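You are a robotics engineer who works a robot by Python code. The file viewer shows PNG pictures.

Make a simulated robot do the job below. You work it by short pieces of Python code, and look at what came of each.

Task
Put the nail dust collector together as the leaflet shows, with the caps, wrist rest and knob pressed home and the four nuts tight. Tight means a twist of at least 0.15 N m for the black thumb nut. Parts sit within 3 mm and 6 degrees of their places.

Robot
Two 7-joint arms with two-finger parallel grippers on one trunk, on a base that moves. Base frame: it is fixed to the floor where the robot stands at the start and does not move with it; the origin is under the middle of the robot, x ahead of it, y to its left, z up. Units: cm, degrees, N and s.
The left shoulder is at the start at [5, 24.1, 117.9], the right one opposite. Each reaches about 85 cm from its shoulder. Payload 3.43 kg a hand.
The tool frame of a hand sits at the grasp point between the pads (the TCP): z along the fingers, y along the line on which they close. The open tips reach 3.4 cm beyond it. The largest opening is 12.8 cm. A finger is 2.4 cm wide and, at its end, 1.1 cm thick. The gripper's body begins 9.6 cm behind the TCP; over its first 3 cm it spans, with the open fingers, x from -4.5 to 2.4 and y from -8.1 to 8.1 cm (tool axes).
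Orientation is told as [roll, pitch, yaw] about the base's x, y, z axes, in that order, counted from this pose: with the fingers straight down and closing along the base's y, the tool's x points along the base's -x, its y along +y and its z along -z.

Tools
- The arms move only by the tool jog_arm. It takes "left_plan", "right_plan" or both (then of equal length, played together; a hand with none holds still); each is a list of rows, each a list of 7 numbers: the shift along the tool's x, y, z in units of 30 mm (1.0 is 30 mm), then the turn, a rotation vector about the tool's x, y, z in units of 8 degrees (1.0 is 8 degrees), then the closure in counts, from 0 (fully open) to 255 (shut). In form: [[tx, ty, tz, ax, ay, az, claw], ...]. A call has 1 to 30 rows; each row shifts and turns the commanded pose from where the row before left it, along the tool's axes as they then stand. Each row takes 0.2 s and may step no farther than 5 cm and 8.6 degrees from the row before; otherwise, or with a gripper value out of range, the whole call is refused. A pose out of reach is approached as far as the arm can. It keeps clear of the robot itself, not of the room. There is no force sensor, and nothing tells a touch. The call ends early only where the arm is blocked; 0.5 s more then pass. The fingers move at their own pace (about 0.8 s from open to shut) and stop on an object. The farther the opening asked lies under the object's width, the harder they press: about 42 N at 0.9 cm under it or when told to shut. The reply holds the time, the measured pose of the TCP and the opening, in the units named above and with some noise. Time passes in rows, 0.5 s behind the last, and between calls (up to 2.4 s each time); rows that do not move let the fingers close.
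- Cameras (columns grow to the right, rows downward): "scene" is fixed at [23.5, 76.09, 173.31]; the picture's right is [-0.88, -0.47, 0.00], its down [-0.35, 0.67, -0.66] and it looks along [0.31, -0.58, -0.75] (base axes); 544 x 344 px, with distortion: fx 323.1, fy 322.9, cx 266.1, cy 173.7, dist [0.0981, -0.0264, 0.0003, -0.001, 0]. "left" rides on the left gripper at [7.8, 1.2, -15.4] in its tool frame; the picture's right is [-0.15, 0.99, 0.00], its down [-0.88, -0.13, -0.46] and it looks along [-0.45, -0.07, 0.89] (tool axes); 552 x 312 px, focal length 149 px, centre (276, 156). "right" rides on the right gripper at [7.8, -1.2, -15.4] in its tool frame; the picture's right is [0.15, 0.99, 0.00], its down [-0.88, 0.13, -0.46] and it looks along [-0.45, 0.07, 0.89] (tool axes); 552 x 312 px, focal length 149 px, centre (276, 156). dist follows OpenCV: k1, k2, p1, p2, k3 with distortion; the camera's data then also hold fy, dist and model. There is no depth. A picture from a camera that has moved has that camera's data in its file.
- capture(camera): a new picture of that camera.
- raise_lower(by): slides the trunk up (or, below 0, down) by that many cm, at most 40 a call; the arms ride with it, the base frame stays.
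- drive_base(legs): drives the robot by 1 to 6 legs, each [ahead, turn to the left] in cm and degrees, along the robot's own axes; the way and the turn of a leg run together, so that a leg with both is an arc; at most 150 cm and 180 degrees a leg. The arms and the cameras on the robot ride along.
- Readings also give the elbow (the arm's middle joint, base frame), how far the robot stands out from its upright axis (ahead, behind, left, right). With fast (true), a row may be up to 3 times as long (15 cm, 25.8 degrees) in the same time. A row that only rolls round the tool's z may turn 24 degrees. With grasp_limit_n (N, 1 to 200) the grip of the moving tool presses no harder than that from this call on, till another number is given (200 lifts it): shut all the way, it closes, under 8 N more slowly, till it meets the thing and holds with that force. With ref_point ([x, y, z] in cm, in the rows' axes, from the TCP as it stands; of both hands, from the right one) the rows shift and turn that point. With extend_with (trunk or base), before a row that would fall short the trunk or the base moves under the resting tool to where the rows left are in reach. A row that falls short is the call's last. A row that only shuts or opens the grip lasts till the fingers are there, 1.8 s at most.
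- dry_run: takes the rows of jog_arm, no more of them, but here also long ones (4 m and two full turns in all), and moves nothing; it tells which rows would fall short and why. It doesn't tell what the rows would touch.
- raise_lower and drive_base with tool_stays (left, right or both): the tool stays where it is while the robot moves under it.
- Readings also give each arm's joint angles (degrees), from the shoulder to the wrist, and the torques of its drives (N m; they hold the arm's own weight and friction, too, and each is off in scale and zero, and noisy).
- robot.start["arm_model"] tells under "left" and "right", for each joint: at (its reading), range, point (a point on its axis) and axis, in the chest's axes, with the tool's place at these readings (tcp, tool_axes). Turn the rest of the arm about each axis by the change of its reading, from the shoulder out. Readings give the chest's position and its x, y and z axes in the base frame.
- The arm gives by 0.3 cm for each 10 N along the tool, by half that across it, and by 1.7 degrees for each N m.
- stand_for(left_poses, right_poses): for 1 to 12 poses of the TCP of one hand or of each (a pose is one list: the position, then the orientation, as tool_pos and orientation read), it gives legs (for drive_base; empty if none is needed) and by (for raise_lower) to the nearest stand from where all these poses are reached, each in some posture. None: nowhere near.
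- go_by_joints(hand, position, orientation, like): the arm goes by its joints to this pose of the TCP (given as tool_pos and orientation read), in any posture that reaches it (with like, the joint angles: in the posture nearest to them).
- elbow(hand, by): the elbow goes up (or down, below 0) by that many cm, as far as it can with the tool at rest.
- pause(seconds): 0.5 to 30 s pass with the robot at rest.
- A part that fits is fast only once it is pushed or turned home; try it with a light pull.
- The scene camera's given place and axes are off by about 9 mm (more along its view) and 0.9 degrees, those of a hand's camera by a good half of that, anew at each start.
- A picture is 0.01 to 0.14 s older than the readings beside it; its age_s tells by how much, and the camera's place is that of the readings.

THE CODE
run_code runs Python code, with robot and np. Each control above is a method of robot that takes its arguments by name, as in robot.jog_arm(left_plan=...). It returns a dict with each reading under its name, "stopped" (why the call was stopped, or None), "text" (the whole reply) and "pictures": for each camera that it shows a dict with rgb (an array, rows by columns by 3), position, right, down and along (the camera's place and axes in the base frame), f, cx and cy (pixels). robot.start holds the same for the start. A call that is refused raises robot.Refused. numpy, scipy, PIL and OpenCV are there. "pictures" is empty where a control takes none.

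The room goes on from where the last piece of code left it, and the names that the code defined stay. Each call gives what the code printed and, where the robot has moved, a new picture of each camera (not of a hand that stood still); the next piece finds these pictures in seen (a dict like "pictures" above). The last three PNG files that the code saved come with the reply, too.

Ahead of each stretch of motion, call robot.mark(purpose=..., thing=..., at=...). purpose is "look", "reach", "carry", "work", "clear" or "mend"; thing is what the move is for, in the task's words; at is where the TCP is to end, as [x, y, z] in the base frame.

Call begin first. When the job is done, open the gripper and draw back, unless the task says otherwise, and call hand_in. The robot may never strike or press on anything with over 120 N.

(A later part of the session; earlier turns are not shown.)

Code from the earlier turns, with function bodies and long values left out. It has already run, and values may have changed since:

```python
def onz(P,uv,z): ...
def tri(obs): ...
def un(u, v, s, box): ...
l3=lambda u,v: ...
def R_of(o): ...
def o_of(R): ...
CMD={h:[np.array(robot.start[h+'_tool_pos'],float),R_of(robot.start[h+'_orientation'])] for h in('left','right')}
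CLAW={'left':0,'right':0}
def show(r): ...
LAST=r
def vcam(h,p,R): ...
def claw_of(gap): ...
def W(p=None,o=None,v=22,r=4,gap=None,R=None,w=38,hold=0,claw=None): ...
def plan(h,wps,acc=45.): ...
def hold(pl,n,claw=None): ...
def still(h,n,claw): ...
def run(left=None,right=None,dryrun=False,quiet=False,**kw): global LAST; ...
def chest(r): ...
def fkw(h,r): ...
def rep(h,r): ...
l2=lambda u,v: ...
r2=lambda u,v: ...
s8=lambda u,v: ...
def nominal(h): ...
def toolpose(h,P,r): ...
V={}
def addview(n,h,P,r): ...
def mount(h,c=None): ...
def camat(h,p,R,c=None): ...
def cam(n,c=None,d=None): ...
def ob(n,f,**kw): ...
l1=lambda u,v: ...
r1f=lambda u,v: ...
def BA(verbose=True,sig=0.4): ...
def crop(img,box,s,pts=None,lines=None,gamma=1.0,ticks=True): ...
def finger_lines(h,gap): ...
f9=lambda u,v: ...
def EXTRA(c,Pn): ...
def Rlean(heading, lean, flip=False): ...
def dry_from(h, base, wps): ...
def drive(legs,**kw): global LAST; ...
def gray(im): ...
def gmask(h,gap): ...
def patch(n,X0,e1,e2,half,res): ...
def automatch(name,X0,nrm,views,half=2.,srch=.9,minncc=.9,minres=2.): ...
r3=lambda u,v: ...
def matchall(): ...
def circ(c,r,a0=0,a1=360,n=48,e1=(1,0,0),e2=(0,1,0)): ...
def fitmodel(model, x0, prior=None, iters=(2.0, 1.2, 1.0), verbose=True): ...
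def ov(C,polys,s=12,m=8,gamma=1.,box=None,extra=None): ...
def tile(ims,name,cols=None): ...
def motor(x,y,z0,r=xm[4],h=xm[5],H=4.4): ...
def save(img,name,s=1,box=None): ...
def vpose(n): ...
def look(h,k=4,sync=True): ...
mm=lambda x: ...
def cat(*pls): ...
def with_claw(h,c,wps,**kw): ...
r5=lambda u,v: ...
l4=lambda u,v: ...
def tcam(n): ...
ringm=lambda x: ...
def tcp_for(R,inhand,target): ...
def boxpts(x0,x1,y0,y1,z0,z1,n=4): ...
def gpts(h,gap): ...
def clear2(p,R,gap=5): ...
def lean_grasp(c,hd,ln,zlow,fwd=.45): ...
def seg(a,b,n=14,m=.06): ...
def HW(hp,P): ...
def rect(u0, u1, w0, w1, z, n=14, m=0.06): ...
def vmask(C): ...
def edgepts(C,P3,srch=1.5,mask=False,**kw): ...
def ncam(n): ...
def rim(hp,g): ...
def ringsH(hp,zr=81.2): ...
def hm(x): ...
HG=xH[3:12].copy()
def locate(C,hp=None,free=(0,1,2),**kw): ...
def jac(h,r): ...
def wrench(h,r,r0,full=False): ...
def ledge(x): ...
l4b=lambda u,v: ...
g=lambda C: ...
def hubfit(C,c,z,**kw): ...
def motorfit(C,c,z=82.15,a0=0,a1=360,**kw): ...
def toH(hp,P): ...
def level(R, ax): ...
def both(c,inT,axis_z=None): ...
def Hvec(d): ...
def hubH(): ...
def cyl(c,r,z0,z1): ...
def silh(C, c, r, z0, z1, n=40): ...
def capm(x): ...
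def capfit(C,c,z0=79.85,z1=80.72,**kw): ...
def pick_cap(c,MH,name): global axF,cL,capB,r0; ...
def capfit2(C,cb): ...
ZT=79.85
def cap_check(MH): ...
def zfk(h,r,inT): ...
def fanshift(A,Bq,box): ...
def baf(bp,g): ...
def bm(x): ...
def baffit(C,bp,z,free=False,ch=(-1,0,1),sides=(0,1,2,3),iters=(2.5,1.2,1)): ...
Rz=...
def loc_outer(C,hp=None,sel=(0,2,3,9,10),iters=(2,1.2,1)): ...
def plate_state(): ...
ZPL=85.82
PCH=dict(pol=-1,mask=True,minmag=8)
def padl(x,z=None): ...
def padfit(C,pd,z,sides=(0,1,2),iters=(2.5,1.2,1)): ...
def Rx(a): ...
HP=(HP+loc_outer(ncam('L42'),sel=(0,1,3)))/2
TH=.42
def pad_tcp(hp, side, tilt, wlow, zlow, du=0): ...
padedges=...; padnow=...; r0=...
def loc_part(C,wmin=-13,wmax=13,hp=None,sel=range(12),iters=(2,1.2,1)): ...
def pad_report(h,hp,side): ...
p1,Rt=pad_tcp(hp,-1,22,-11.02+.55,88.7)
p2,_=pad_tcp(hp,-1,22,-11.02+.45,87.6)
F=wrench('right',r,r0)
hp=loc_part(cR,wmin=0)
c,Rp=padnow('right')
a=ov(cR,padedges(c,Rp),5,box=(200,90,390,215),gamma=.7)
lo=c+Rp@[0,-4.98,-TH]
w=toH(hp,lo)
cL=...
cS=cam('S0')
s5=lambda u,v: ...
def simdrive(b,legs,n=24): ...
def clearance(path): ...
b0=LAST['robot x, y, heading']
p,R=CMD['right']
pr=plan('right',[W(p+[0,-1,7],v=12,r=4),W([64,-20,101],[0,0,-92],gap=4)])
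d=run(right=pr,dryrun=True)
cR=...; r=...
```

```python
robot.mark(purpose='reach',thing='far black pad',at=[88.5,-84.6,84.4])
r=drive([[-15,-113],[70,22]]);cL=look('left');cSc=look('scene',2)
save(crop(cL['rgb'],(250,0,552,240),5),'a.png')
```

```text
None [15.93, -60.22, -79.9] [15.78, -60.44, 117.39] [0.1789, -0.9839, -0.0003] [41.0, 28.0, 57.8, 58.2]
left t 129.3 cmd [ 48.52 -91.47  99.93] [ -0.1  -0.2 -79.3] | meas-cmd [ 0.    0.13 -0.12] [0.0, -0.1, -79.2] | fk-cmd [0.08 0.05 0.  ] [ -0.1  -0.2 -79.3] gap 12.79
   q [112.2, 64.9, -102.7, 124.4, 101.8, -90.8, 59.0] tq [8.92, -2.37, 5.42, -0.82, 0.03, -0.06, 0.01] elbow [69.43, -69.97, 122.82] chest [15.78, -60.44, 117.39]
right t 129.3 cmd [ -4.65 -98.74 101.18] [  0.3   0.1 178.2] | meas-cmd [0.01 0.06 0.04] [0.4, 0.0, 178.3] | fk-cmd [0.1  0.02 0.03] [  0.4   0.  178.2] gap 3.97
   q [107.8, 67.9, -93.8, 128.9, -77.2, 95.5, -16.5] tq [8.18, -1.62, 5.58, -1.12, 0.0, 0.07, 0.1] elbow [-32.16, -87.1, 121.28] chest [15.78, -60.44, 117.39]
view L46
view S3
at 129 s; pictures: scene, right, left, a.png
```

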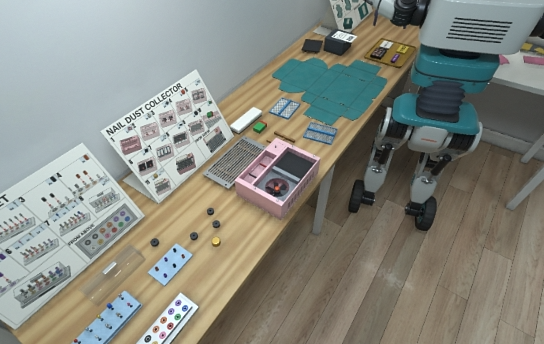

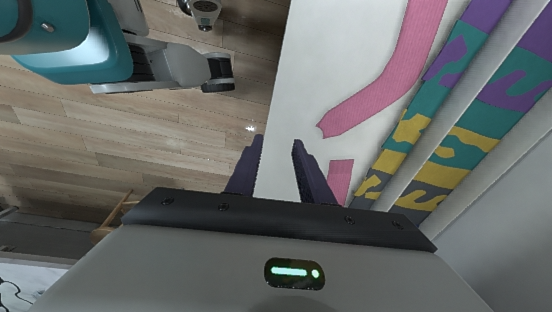

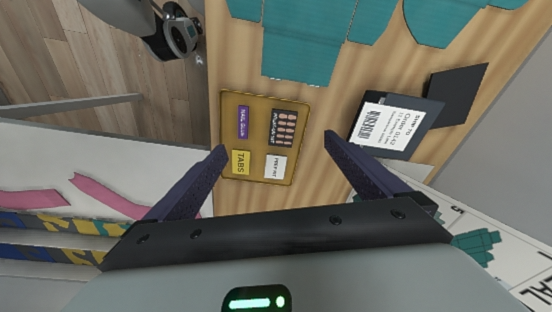

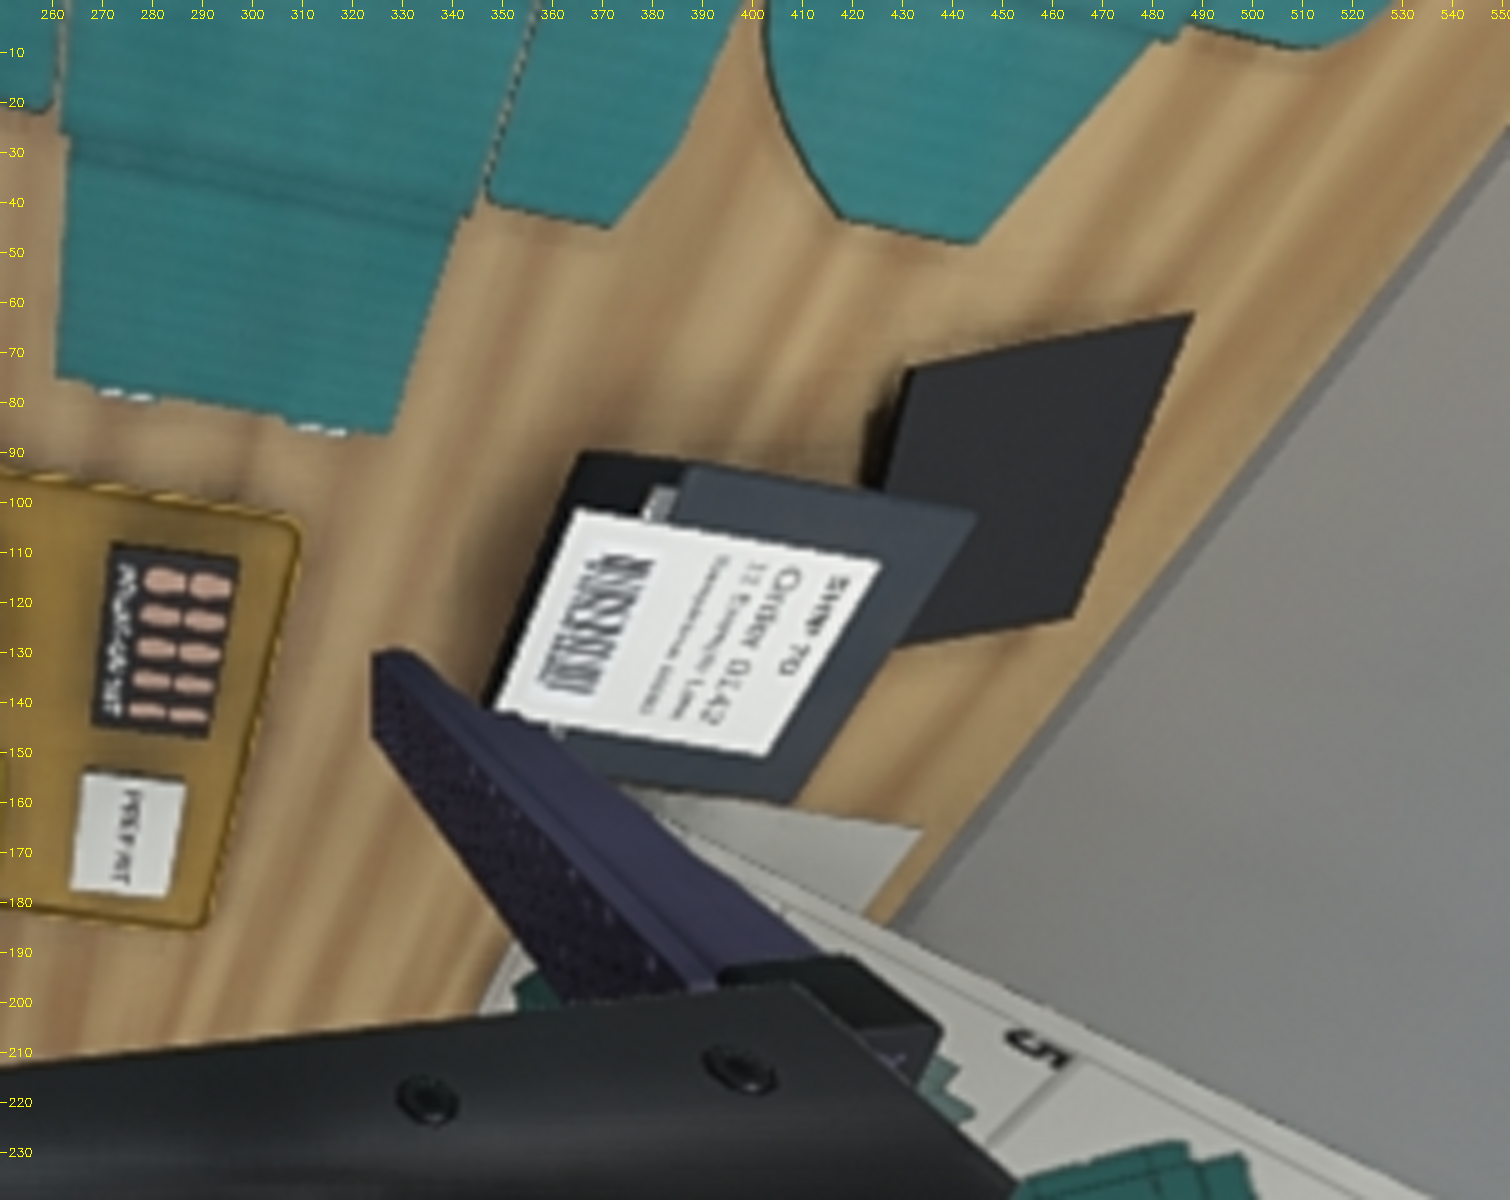

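```python
k=lambda u,v:un(u,v,5,(250,0));cS=cam('S0');cR1=cam('R1')
A,Bq,Cq=[onz(cL,k(*q),81.52) for q in((910,369),(1194,312),(1072,616))];print(A,Bq,Cq,np.linalg.norm(A-Bq),np.linalg.norm(Cq-Bq))
th=np.degrees(np.arctan2(*(Bq-Cq)[1::-1]));c=(A+Cq)/2;print(c,th)
pc=[tri([(cL,k(*a)),(cS,s8(*b))]) for a,b in(((978,515),(805,222)),((685,465),(935,262)),((583,451),(925,365)),((576,507),(1005,262)),((882,562),(853,210)),((768,756),(910,167)),((795,806),(880,155)))]
for q in pc: print(q)
print('wall',onz(cL,k(1510,80),ZT),onz(cL,k(890,925),ZT),onz(cL,k(1510,122),ZT))
print('stand',onz(cL,k(868,420),ZT),onz(cL,k(865,488),ZT))
PD2=np.array([c[0],c[1],th,6,4.98,81.52])
```

```text
[ 78.65 -81.25  81.52] [ 88.39 -78.91  81.52] [ 91.06 -90.38  81.52] 10.014240836409044 11.773889410270538
[ 84.86 -85.82  81.52] 103.1268455381539
(array([ 78.09, -85.89,  87.16]), [array([-0.7, -0.2]), array([-0.1, -0.2])])
(array([ 68.19, -84.86,  86.68]), [array([2.9, 0.4]), array([0.6, 0.6])])
(array([ 67.89, -84.78,  79.98]), [array([0.6, 0.1]), array([0.2, 0.1])])
(array([ 64.26, -86.32,  87.11]), [array([0.9, 0.1]), array([0.2, 0.2])])
(array([ 75.35, -87.59,  87.61]), [array([0.6, 0.2]), array([0.1, 0.2])])
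(array([ 74.38, -95.15,  87.55]), [array([-0.9, -0.4]), array([-0.1, -0.3])])
(array([ 77.42, -97.78,  86.64]), [array([-1. , -0.5]), array([-0.1, -0.3])])
wall [ 96.71 -71.41  79.85] [  94.04 -108.93   79.85] [ 97.74 -72.51  79.85]
stand [ 79.41 -83.04  79.85] [ 80.62 -85.66  79.85]
at 129 s; pictures: none, as the robot has not moved
```

```python
gpt=HW(PD2[:3],[0,3.55,84.35]);Rg=R_of([0,0,PD2[2]-90])
robot.mark(purpose='reach',thing='far black pad',at=list(gpt))
pl=plan('left',[W(gpt+[0,0,11.5],R=Rg,v=20,r=3),W(gpt+[0,0,2.0],v=8)])
print([(q.round(1),o_of(Q)[2].round()) for q,Q in pl[0][-10:]])
d=run(left=pl,dryrun=True)
if 'every row' in d['text']:
    r=run(left=pl);cL=look('left')
    x=fitmodel(lambda x:[(cL,s,PCH) for s in padl(x,PD2[5])],PD2[:5],iters=(4,2,1))
    tile([ov(cL,padl(x,PD2[5]),7,gamma=.6,m=20)],'a.png')
```

```text
[(array([ 74.9, -87.6,  96.6]), np.float64(-5.0)), (array([ 77.5, -87.2,  96.3]), np.float64(2.0)), (array([ 79.8, -86.8,  95.8]), np.float64(9.0)), (array([ 81. , -86.7,  94.7]), np.float64(13.0)), (array([ 81.4, -86.6,  93.3]), np.float64(13.0)), (array([ 81.4, -86.6,  91.8]), np.float64(13.0)), (array([ 81.4, -86.6,  90.2]), np.float64(13.0)), (array([ 81.4, -86.6,  88.7]), np.float64(13.0)), (array([ 81.4, -86.6,  87.2]), np.float64(13.0)), (array([ 81.4, -86.6,  86.4]), np.float64(13.0))]
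20 rows; every row is in reach
left t 133.7 cmd [ 81.4  -86.62  86.35] [ 0.   0.  13.1] | meas-cmd [-0.02 -0.24  0.  ] [-0.1, -0.3, 13.0] | fk-cmd [-0.01 -0.27 -0.05] [ 0.  -0.2 13. ] gap 12.79
   q [92.0, 86.3, -106.0, 81.1, 92.1, -76.2, 87.2] tq [6.94, -0.03, 6.24, -0.34, 0.04, 0.02, 0.01] elbow [71.61, -59.37, 116.88] chest [15.78, -60.45, 117.39]
view L47
fit [84.927, -85.936, 103.073, 5.99, 5.015] med res 0.09 n 55
at 134 s; pictures: scene, left, a.png
```

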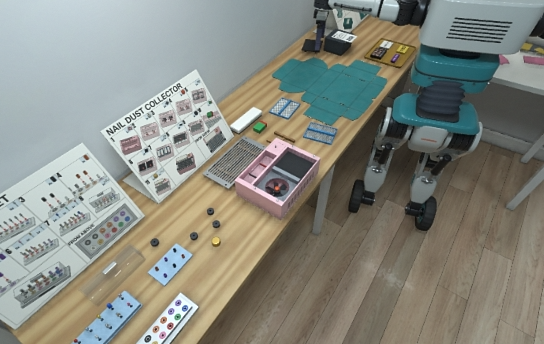

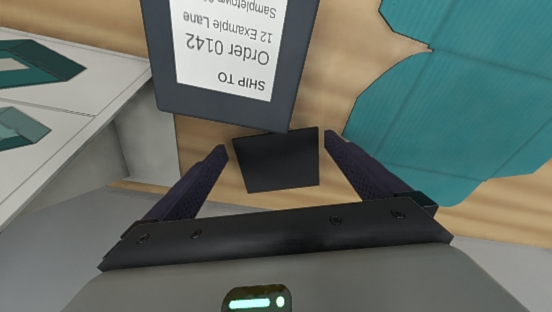

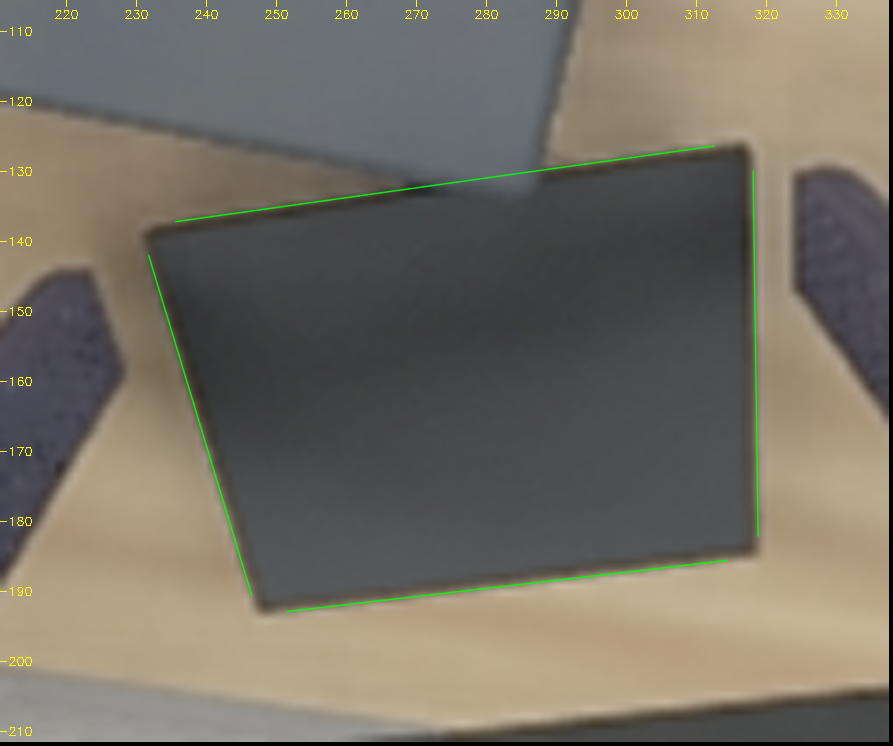

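```python
PD2[:3]=HW(x[:3],[0,-.05,0]);PD2[2]=x[2];r0=LAST
gpt=HW(PD2[:3],[0,3.55,84.33]);Rg=R_of([0,0,PD2[2]-90])
r=run(left=plan('left',[W(gpt+[0,0,1.0],R=Rg,v=2.5,r=0),W(gpt,v=2.5)]));print('force',wrench('left',r,r0));cL=look('left')
x=padfit(cL,PD2,PD2[5],(0,1,3));p,R=CMD['left'];o=R.T@(np.array([x[0],x[1],PD2[5]])-p);print('pad centre in tool',o,x[2]-90-o_of(R)[2])
if abs(o[1])<.33 and abs(o[2]-2.85)<.25:
    pg=p+R@[0,o[1],0]
    r=run(left=([(pg,R)]*2,[claw_of(12.2),claw_of(11.45)]));cL=look('left')
    x=padfit(cL,x,PD2[5],(0,1,3),iters=(1.5,1));p,R=CMD['left']
    pT=R.T@(np.array([x[0],x[1],PD2[5]])-p);pR=R.T@Rz(x[2]+180);print(pT)
    B2=(19.4,4.5,-8)
    pt,Rt=pad_tcp(HP,1,22,11.02-.7,88.52+.5);pf,_=pad_tcp(HP,1,22,11.02-.3,ZPL+.15);print(pt,pf,o_of(Rt))
    dry_from('left',B2,[W([56,30,99],[0,0,83.6]),W(pt+[0,0,3],R=Rt),W(pf)])
    legs=[[-70,-22]];P=simdrive(LAST['robot x, y, heading'],legs);print(P[-1])
    for l2_ in([5,94],[4,94],[3,94]): print(l2_,np.round(simdrive(P[-1],[l2_])[-1],1),clearance(simdrive(LAST['robot x, y, heading'],legs+[l2_])))
```

```text
left t 135.0 cmd [ 81.52 -86.73  84.33] [ 0.   0.  13.1] | meas-cmd [0.05 0.12 0.05] [-0.1, 0.2, 12.9] | fk-cmd [0.05 0.14 0.01] [-0.1  0.2 13. ] gap 12.79
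   q [89.5, 85.8, -107.1, 79.8, 93.4, -72.6, 86.1] tq [7.14, -0.16, 6.08, -0.2, -0.08, 0.0, 0.01] elbow [71.33, -59.29, 117.12] chest [15.79, -60.45, 117.39]
force [-0.24 -0.07 -0.1 ]
view L48
fit [84.899, -85.909, 102.967, 5.971] med res 0.09 n 42
pad centre in tool [-3.44 -0.12  2.81] -0.015532682934196629
left t 136.0 cmd [ 81.56 -86.67  84.35] [-0.1  0.2 13. ] | meas-cmd [-0.11  0.05  0.06] [-0.1, 0.2, 12.8] | fk-cmd [-0.   -0.02  0.01] [-0.1  0.2 13. ] gap 11.92
   q [89.5, 85.6, -107.1, 79.6, 93.5, -72.6, 86.1] tq [7.08, 0.07, 6.12, -0.37, 0.0, -0.08, -0.03] elbow [71.27, -59.74, 116.64] chest [15.78, -60.44, 117.39]
view L49
fit [84.986, -85.876, 103.03, 6.015] med res 0.01 n 42
[-3.55 -0.01  2.88]
[54.09 14.09 95.28] [54.13 14.49 92.23] [-0.12 22.22 83.5 ]
15 rows; every row is in reach
(np.float64(17.032781870300212), np.float64(9.312932665175083), -101.90000000000012)
[5, 94] [19.6  5.7 -7.9] (np.float64(2.8), np.float64(2.3))
[4, 94] [19.1  6.4 -7.9] (np.float64(2.8), np.float64(2.3))
[3, 94] [18.6  7.1 -7.9] (np.float64(2.8), np.float64(2.3))
at 136 s; pictures: scene, left
```

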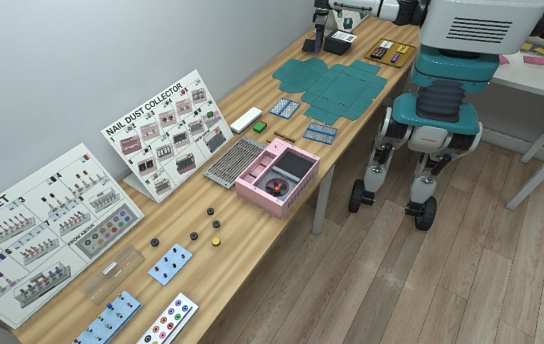

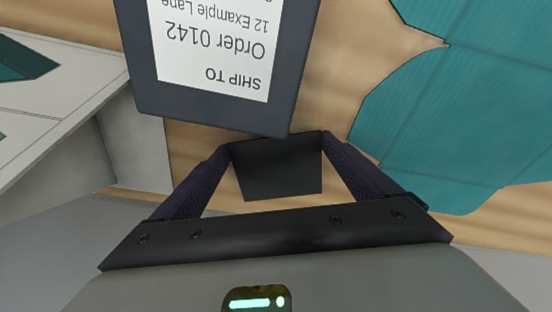

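```python
robot.mark(purpose='carry',thing='far black pad',at=list(pf))
p,R=CMD['left'];c0,A0=chest(LAST);tp=c0+A0@[34,20,0];tp[2]=99.5
pl=plan('left',[W(p+[0,0,13],v=12,r=4),W(tp,[0,0,11.7],v=20)])
print([(q.round(1)) for q,Q in pl[0][3:9]])
d=run(left=pl,dryrun=True)
if 'every row' in d['text']:
    r=run(left=pl)
    if r['left_finger_gap']>11.7:
        r=drive([[-69,-22],[5,94]]);cL=look('left');cR=look('right')
        c,Rp=padnow('left')
        save(ov(cL,padedges(c,Rp),5,box=(150,20,400,215),gamma=.7,extra=[q for q,o in rim(HP,HG)]),'a.png')
```

```text
[array([ 81.5, -86.7,  92.4]), array([ 81.4, -86.7,  94.8]), array([ 80.2, -86.8,  96.8]), array([ 76.8, -87.1,  97.7]), array([ 72.8, -87.4,  97.9]), array([ 68.9, -87.8,  98.1])]
17 rows; every row is in reach
left t 139.9 cmd [ 41.54 -90.31  99.5 ] [ 0.   0.  11.7] | meas-cmd [-0.19  0.12  0.06] [0.1, -0.1, 12.3] | fk-cmd [-0.2   0.    0.01] [-0.1  0.1 12.2] gap 11.91
   q [104.4, 54.5, -93.1, 129.0, 101.9, -91.4, 166.3] tq [9.08, -0.99, 5.51, -1.14, -0.1, 0.1, -0.08] elbow [67.55, -75.45, 122.15] chest [15.76, -60.4, 117.15]
None [18.77, 5.67, -9.1] [18.78, 5.49, 117.26] [0.9872, -0.1596, 0.0002] [41.7, 28.0, 54.2, 58.2]
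left t 147.7 cmd [55.64 19.87 99.58] [ 0.  -0.1 82.1] | meas-cmd [-0.1  -0.07  0.02] [0.0, 0.0, 82.7] | fk-cmd [-0.07 -0.18  0.01] [-0.  -0.  82.6] gap 11.91
   q [104.3, 54.5, -93.1, 128.9, 101.8, -91.5, 166.1] tq [9.83, -1.52, 5.54, -0.59, -0.07, 0.0, 0.03] elbow [49.89, 49.42, 121.97] chest [18.78, 5.49, 117.26]
right t 147.7 cmd [ 48.12 -26.59 101.28] [   0.4   -0.  -111.2] | meas-cmd [ 0.03  0.11 -0.03] [0.4, 0.0, -111.3] | fk-cmd [-0.02  0.06 -0.04] [   0.4   -0.  -111.3] gap 3.97
   q [107.7, 67.9, -93.4, 128.7, -77.0, 95.9, -16.6] tq [8.3, -1.4, 5.68, -1.04, -0.06, -0.02, 0.1] elbow [28.04, -48.51, 121.48] chest [18.78, 5.49, 117.26]
view L50
view R46
at 148 s; pictures: scene, right, left, a.png
```

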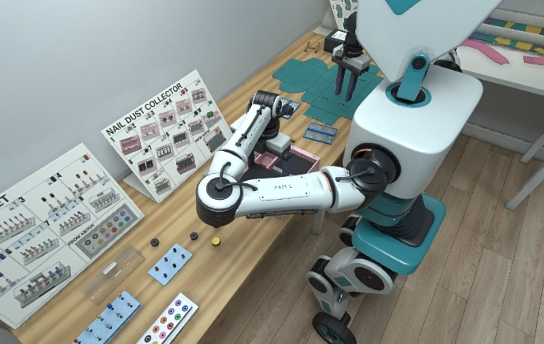

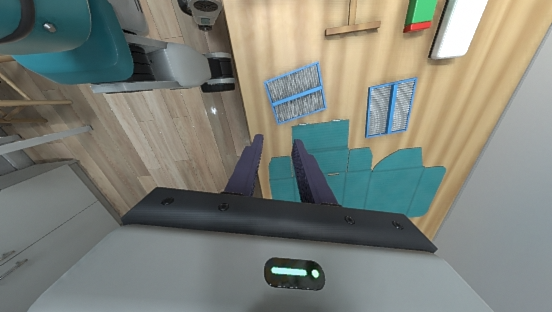

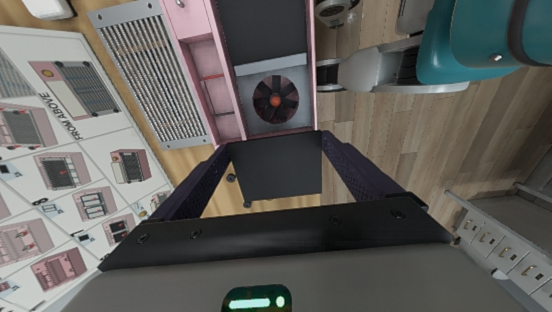

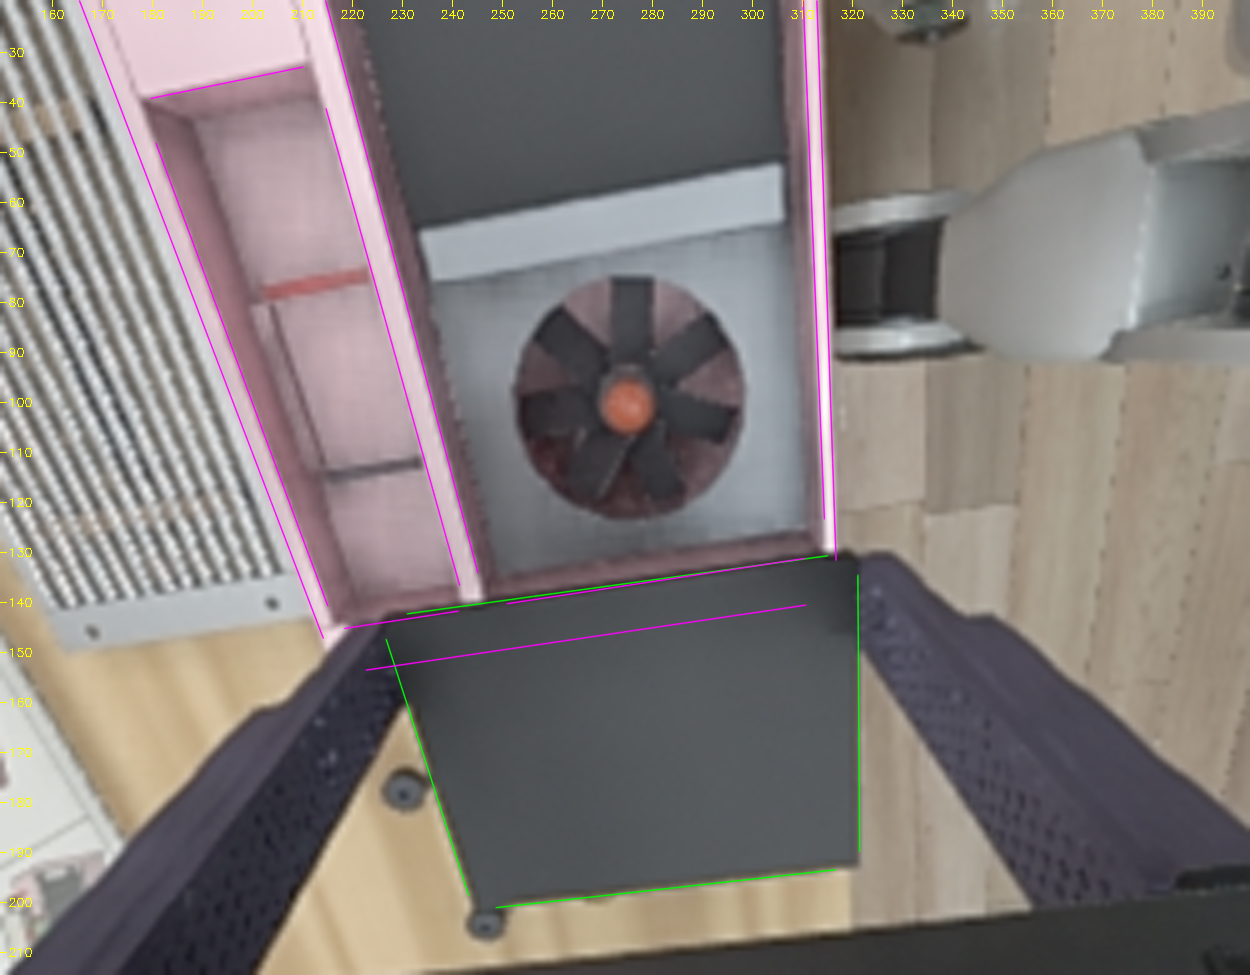

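```python
hp=loc_part(cL,wmax=9);HP=(HP+hp)/2;HP[2]=-6.35
pt,Rt=pad_tcp(HP,1,22,11.02-.7,88.52+.5);pf,_=pad_tcp(HP,1,22,11.02-.3,ZPL+.15)
pl=plan('left',[W(pt+[0,0,3],R=Rt,v=12,r=1.5),W(pt,v=5)])
for q,Q in pl[0]:
    lo=q+Q@(pT+pR@[0,4.98,-TH]);print(np.r_[toH(HP,lo),lo[2]].round(1),end=' ')
d=run(left=cat(pl,([(pf,Rt)],[CLAW['left']])),dryrun=True)
if 'every row' in d['text']:
    r0=run(left=hold(pl,1));cL=look('left')
    hp=loc_part(cL,wmax=0);pad_report('left',hp,1);c,Rp=padnow('left')
    save(ov(cL,padedges(c,Rp),5,box=(170,30,380,215),gamma=.7,extra=[q for q,o in rim(hp,HG)]),'a.png')
```

```text
housing shift [ 0.01 -0.07 -0.01]
[ 0.9 17.4 95.9] [ 0.6 15.5 94.7] [ 0.3 13.2 93.4] [ 0.1 11.1 92.2] [ 0.  10.4 91.4] [-0.  10.3 90.5] [-0.  10.3 89.6] [-0.  10.3 89. ] 9 rows; every row is in reach
left t 149.5 cmd [54.09 14.05 95.28] [-0.1 22.2 83.5] | meas-cmd [ 0.01 -0.04 -0.12] [-0.1, 22.0, 83.3] | fk-cmd [-0.02  0.07 -0.08] [-0.2 22.  83.4] gap 11.91
   q [90.6, 61.9, -92.3, 132.8, 95.5, -67.4, 162.1] tq [8.91, -0.6, 5.24, 0.07, 0.15, 0.45, -0.02] elbow [48.24, 52.18, 117.99] chest [18.73, 5.65, 117.8]
view L51
housing shift [0.03 0.01 0.02]
low corners [array([-5.96, 10.36, 88.96]), array([ 6.04, 10.32, 88.96])] high [array([-5.99,  1.11, 92.66]), array([ 6.01,  1.07, 92.66])]
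lowest finger corner 91.60630128952027
at 150 s; pictures: scene, left, a.png
```

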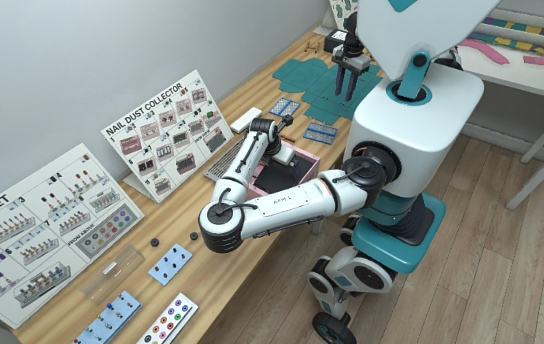

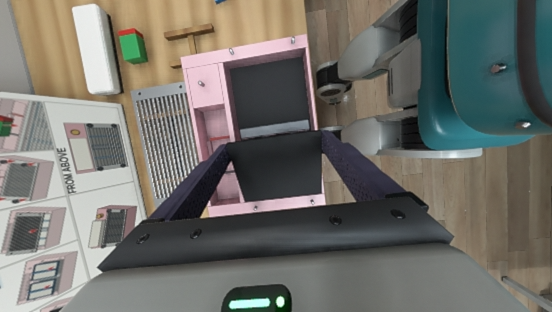

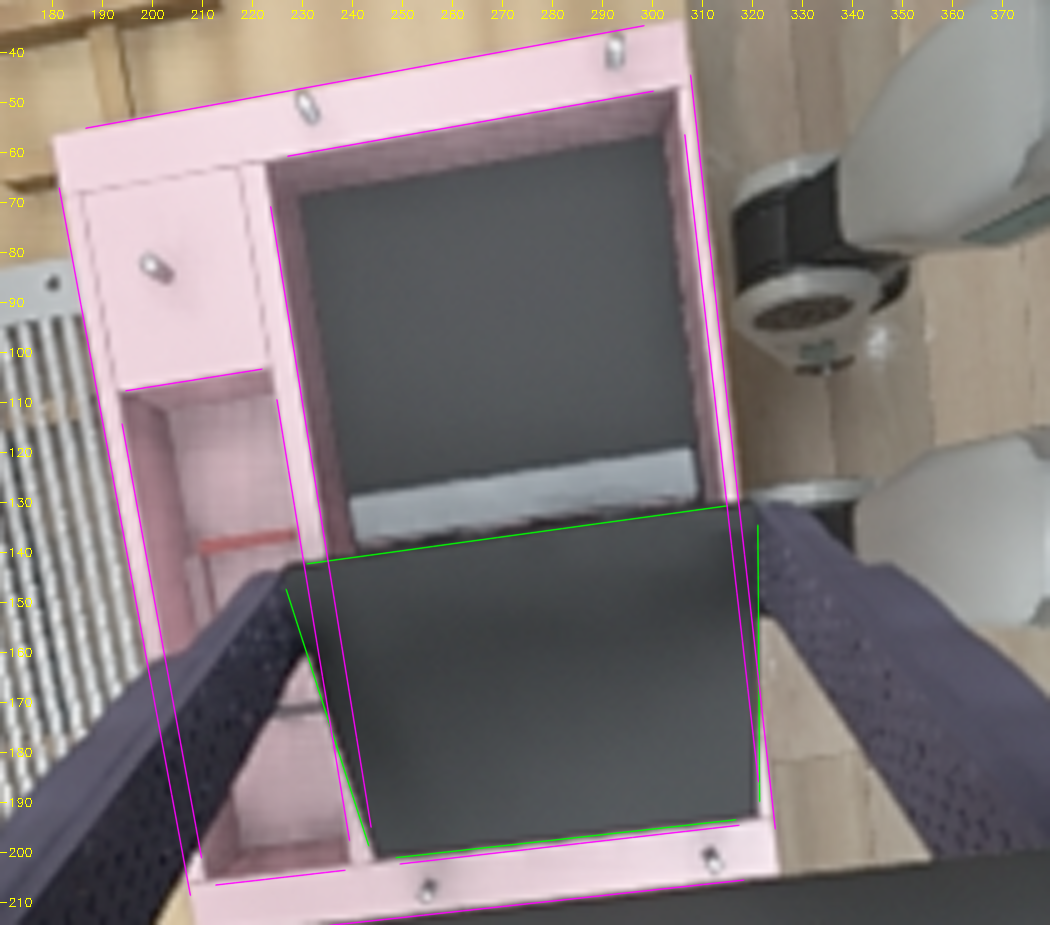

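```python
p1,Rt=pad_tcp(hp,1,22,11.02-.55,88.5);p2,_=pad_tcp(hp,1,22,11.02-.35,86.6)
r=run(left=plan('left',[W(p1,R=Rt,v=2,r=0),W(p2,v=3)]));F=wrench('left',r,r0);print('force',F);cL=look('left')
hp=loc_part(cL,wmax=0);pad_report('left',hp,1)
if F[2]<3.5:
    p3,Rt=pad_tcp(hp,1,22,11.02-.3,86.0)
    r=run(left=plan('left',[W(p3,R=Rt,v=2)]));F=wrench('left',r,r0);print('force',F);cL=look('left')
    hp=loc_part(cL,wmax=0);pad_report('left',hp,1);c,Rp=padnow('left');a=ov(cL,padedges(c,Rp),4,box=(190,90,380,215),gamma=.7)
    lo=c+Rp@[0,4.98,-TH];w=toH(hp,lo)
    if abs(w[0])<.2 and 10.55<w[1]<11 and lo[2]<86.3:
        robot.mark(purpose='clear',thing='far black pad',at=list(CMD['left'][0]))
        r=run(left=still('left',2,0));cL=look('left')
        flat=[HW(hp,s) for s in rect(-6,6,.88,10.84,ZPL+TH)]
        tile([a,ov(cL,flat,5,box=(190,90,380,215),gamma=.6)],'a.png',2)
    else: save(a,'a.png')
```

```text
left t 150.8 cmd [54.16 14.41 92.86] [-0.1 22.2 83.6] | meas-cmd [-0.21  0.01  0.16] [-0.1, 22.5, 83.8] | fk-cmd [-0.18  0.16  0.09] [ 0.  22.5 83.8] gap 11.91
   q [89.4, 63.0, -96.0, 132.9, 92.5, -64.0, 161.1] tq [8.41, 0.54, 5.4, 0.5, 0.2, 0.48, -0.02] elbow [47.82, 52.47, 117.26] chest [18.75, 5.67, 117.7]
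force [ 0.39 -0.17 -0.14]
view L52
housing shift [-0.04 -0.04  0.13]
low corners [array([-6.14, 10.74, 86.66]), array([ 5.86, 10.74, 86.65])] high [array([-6.13,  1.52, 90.44]), array([ 5.87,  1.53, 90.43])]
lowest finger corner 89.36996966336532
left t 151.5 cmd [54.08 14.41 92.26] [-0.1 22.2 83.7] | meas-cmd [-0.03 -0.02 -0.  ] [0.0, 22.5, 83.8] | fk-cmd [0.02 0.05 0.12] [-0.  22.5 83.7] gap 11.91
   q [88.6, 62.6, -96.4, 132.4, 91.6, -63.4, 160.9] tq [7.72, -0.37, 4.7, 0.28, -0.04, 0.31, -0.01] elbow [47.79, 52.47, 117.07] chest [18.73, 5.67, 117.71]
force [-0.25  0.58  3.32]
view L53
housing shift [-0.03 -0.05  0.11]
low corners [array([-5.99, 10.73, 86.03]), array([ 6.01, 10.74, 86.01])] high [array([-5.98,  1.52, 89.81]), array([ 6.02,  1.52, 89.78])]
lowest finger corner 88.73340352635185
left t 152.5 cmd [54.12 14.45 92.31] [-0.  22.5 83.7] | meas-cmd [ 0.1  -0.04 -0.12] [-0.1, 22.3, 83.7] | fk-cmd [0.1  0.03 0.06] [-0.1 22.3 83.7] gap 12.76
   q [88.6, 62.5, -96.3, 132.3, 91.5, -63.6, 161.0] tq [6.81, -0.01, 3.85, 1.22, 0.43, -0.08, -0.09] elbow [47.57, 52.19, 116.91] chest [18.76, 5.66, 117.7]
view L54
at 153 s; pictures: scene, left, a.png
```

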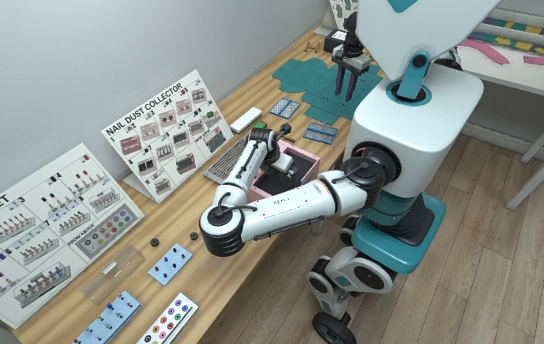

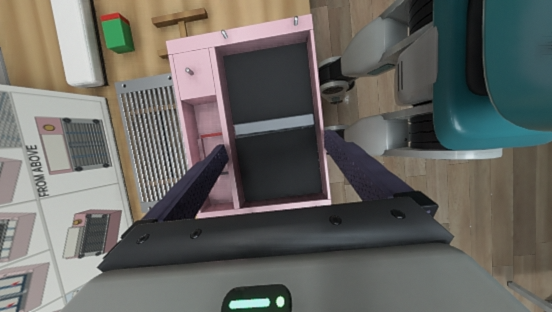

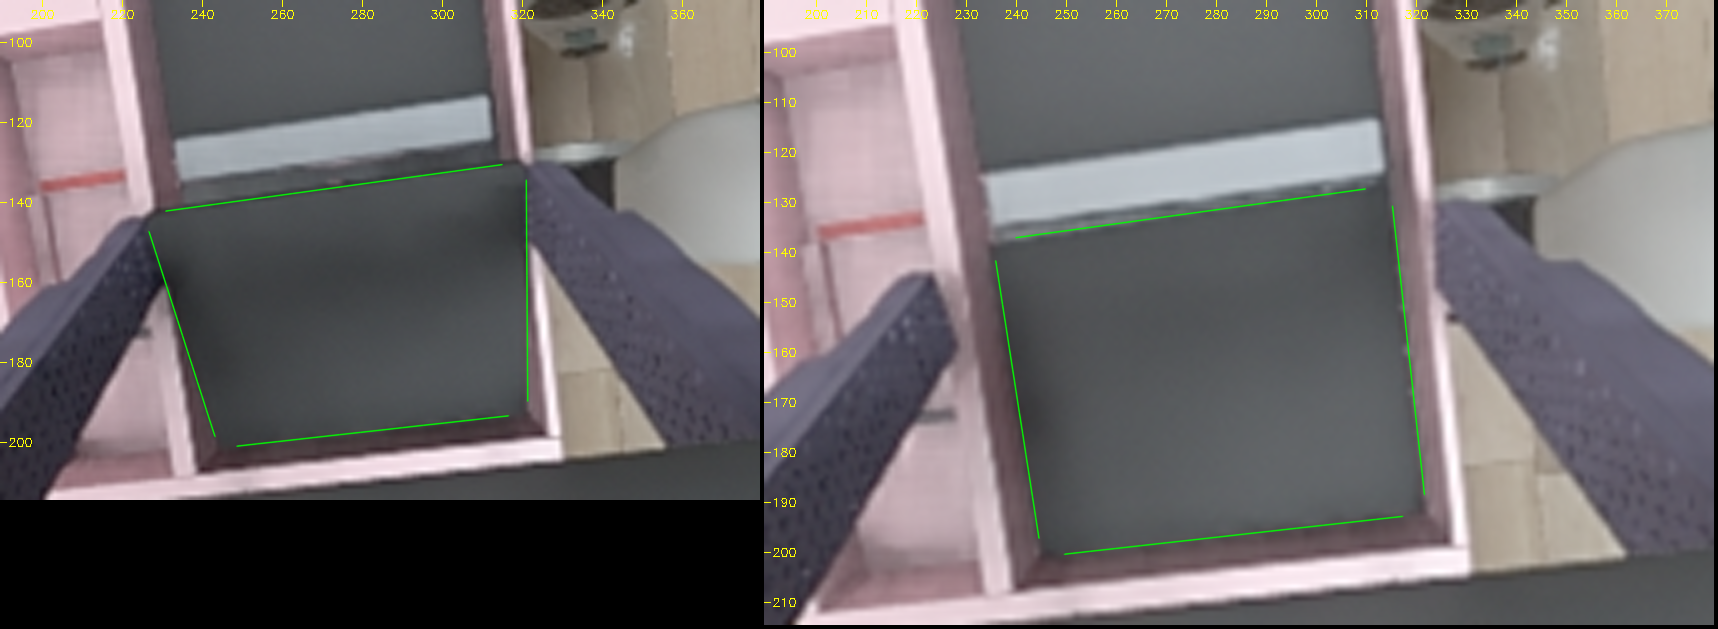

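```python
tile([crop(V['R38']['rgb'],(285,0,455,145),7),crop(V['L36']['rgb'],(0,80,205,195),7)],'a.png',1)
c3=ncam('R3');c4=ncam('R4');c46=ncam('R46');c2=ncam('R2');c45=ncam('R45');c41=ncam('L41')
FCH=dict(ch=(-1,0,1),pol=1,minmag=10,mask=True)
def filt(fp,g):
    hu,hw,zf,ru,rw,zr=g
    return [HW(fp,s) for s in rect(-hu,hu,-hw,hw,zf)],[HW(fp,s) for s in rect(-ru,ru,-rw,rw,zr,m=.1)]
F1=np.array([53.65,-22.7,5.3]);F2=np.array([74.5,-30.9,88]);FG=np.array([6,4.95,80.45,5.9,.45,81.3])
tile([ov(c4,sum(filt(F2,FG),[]),7),ov(c46,sum(filt(F2,FG),[]),10),ov(c46,sum(filt(F1,FG),[]),10),ov(c41,sum(filt(F1,FG),[]),9)],'b.png',2)
```

```text
at 153 s; pictures: a.png, b.png
```

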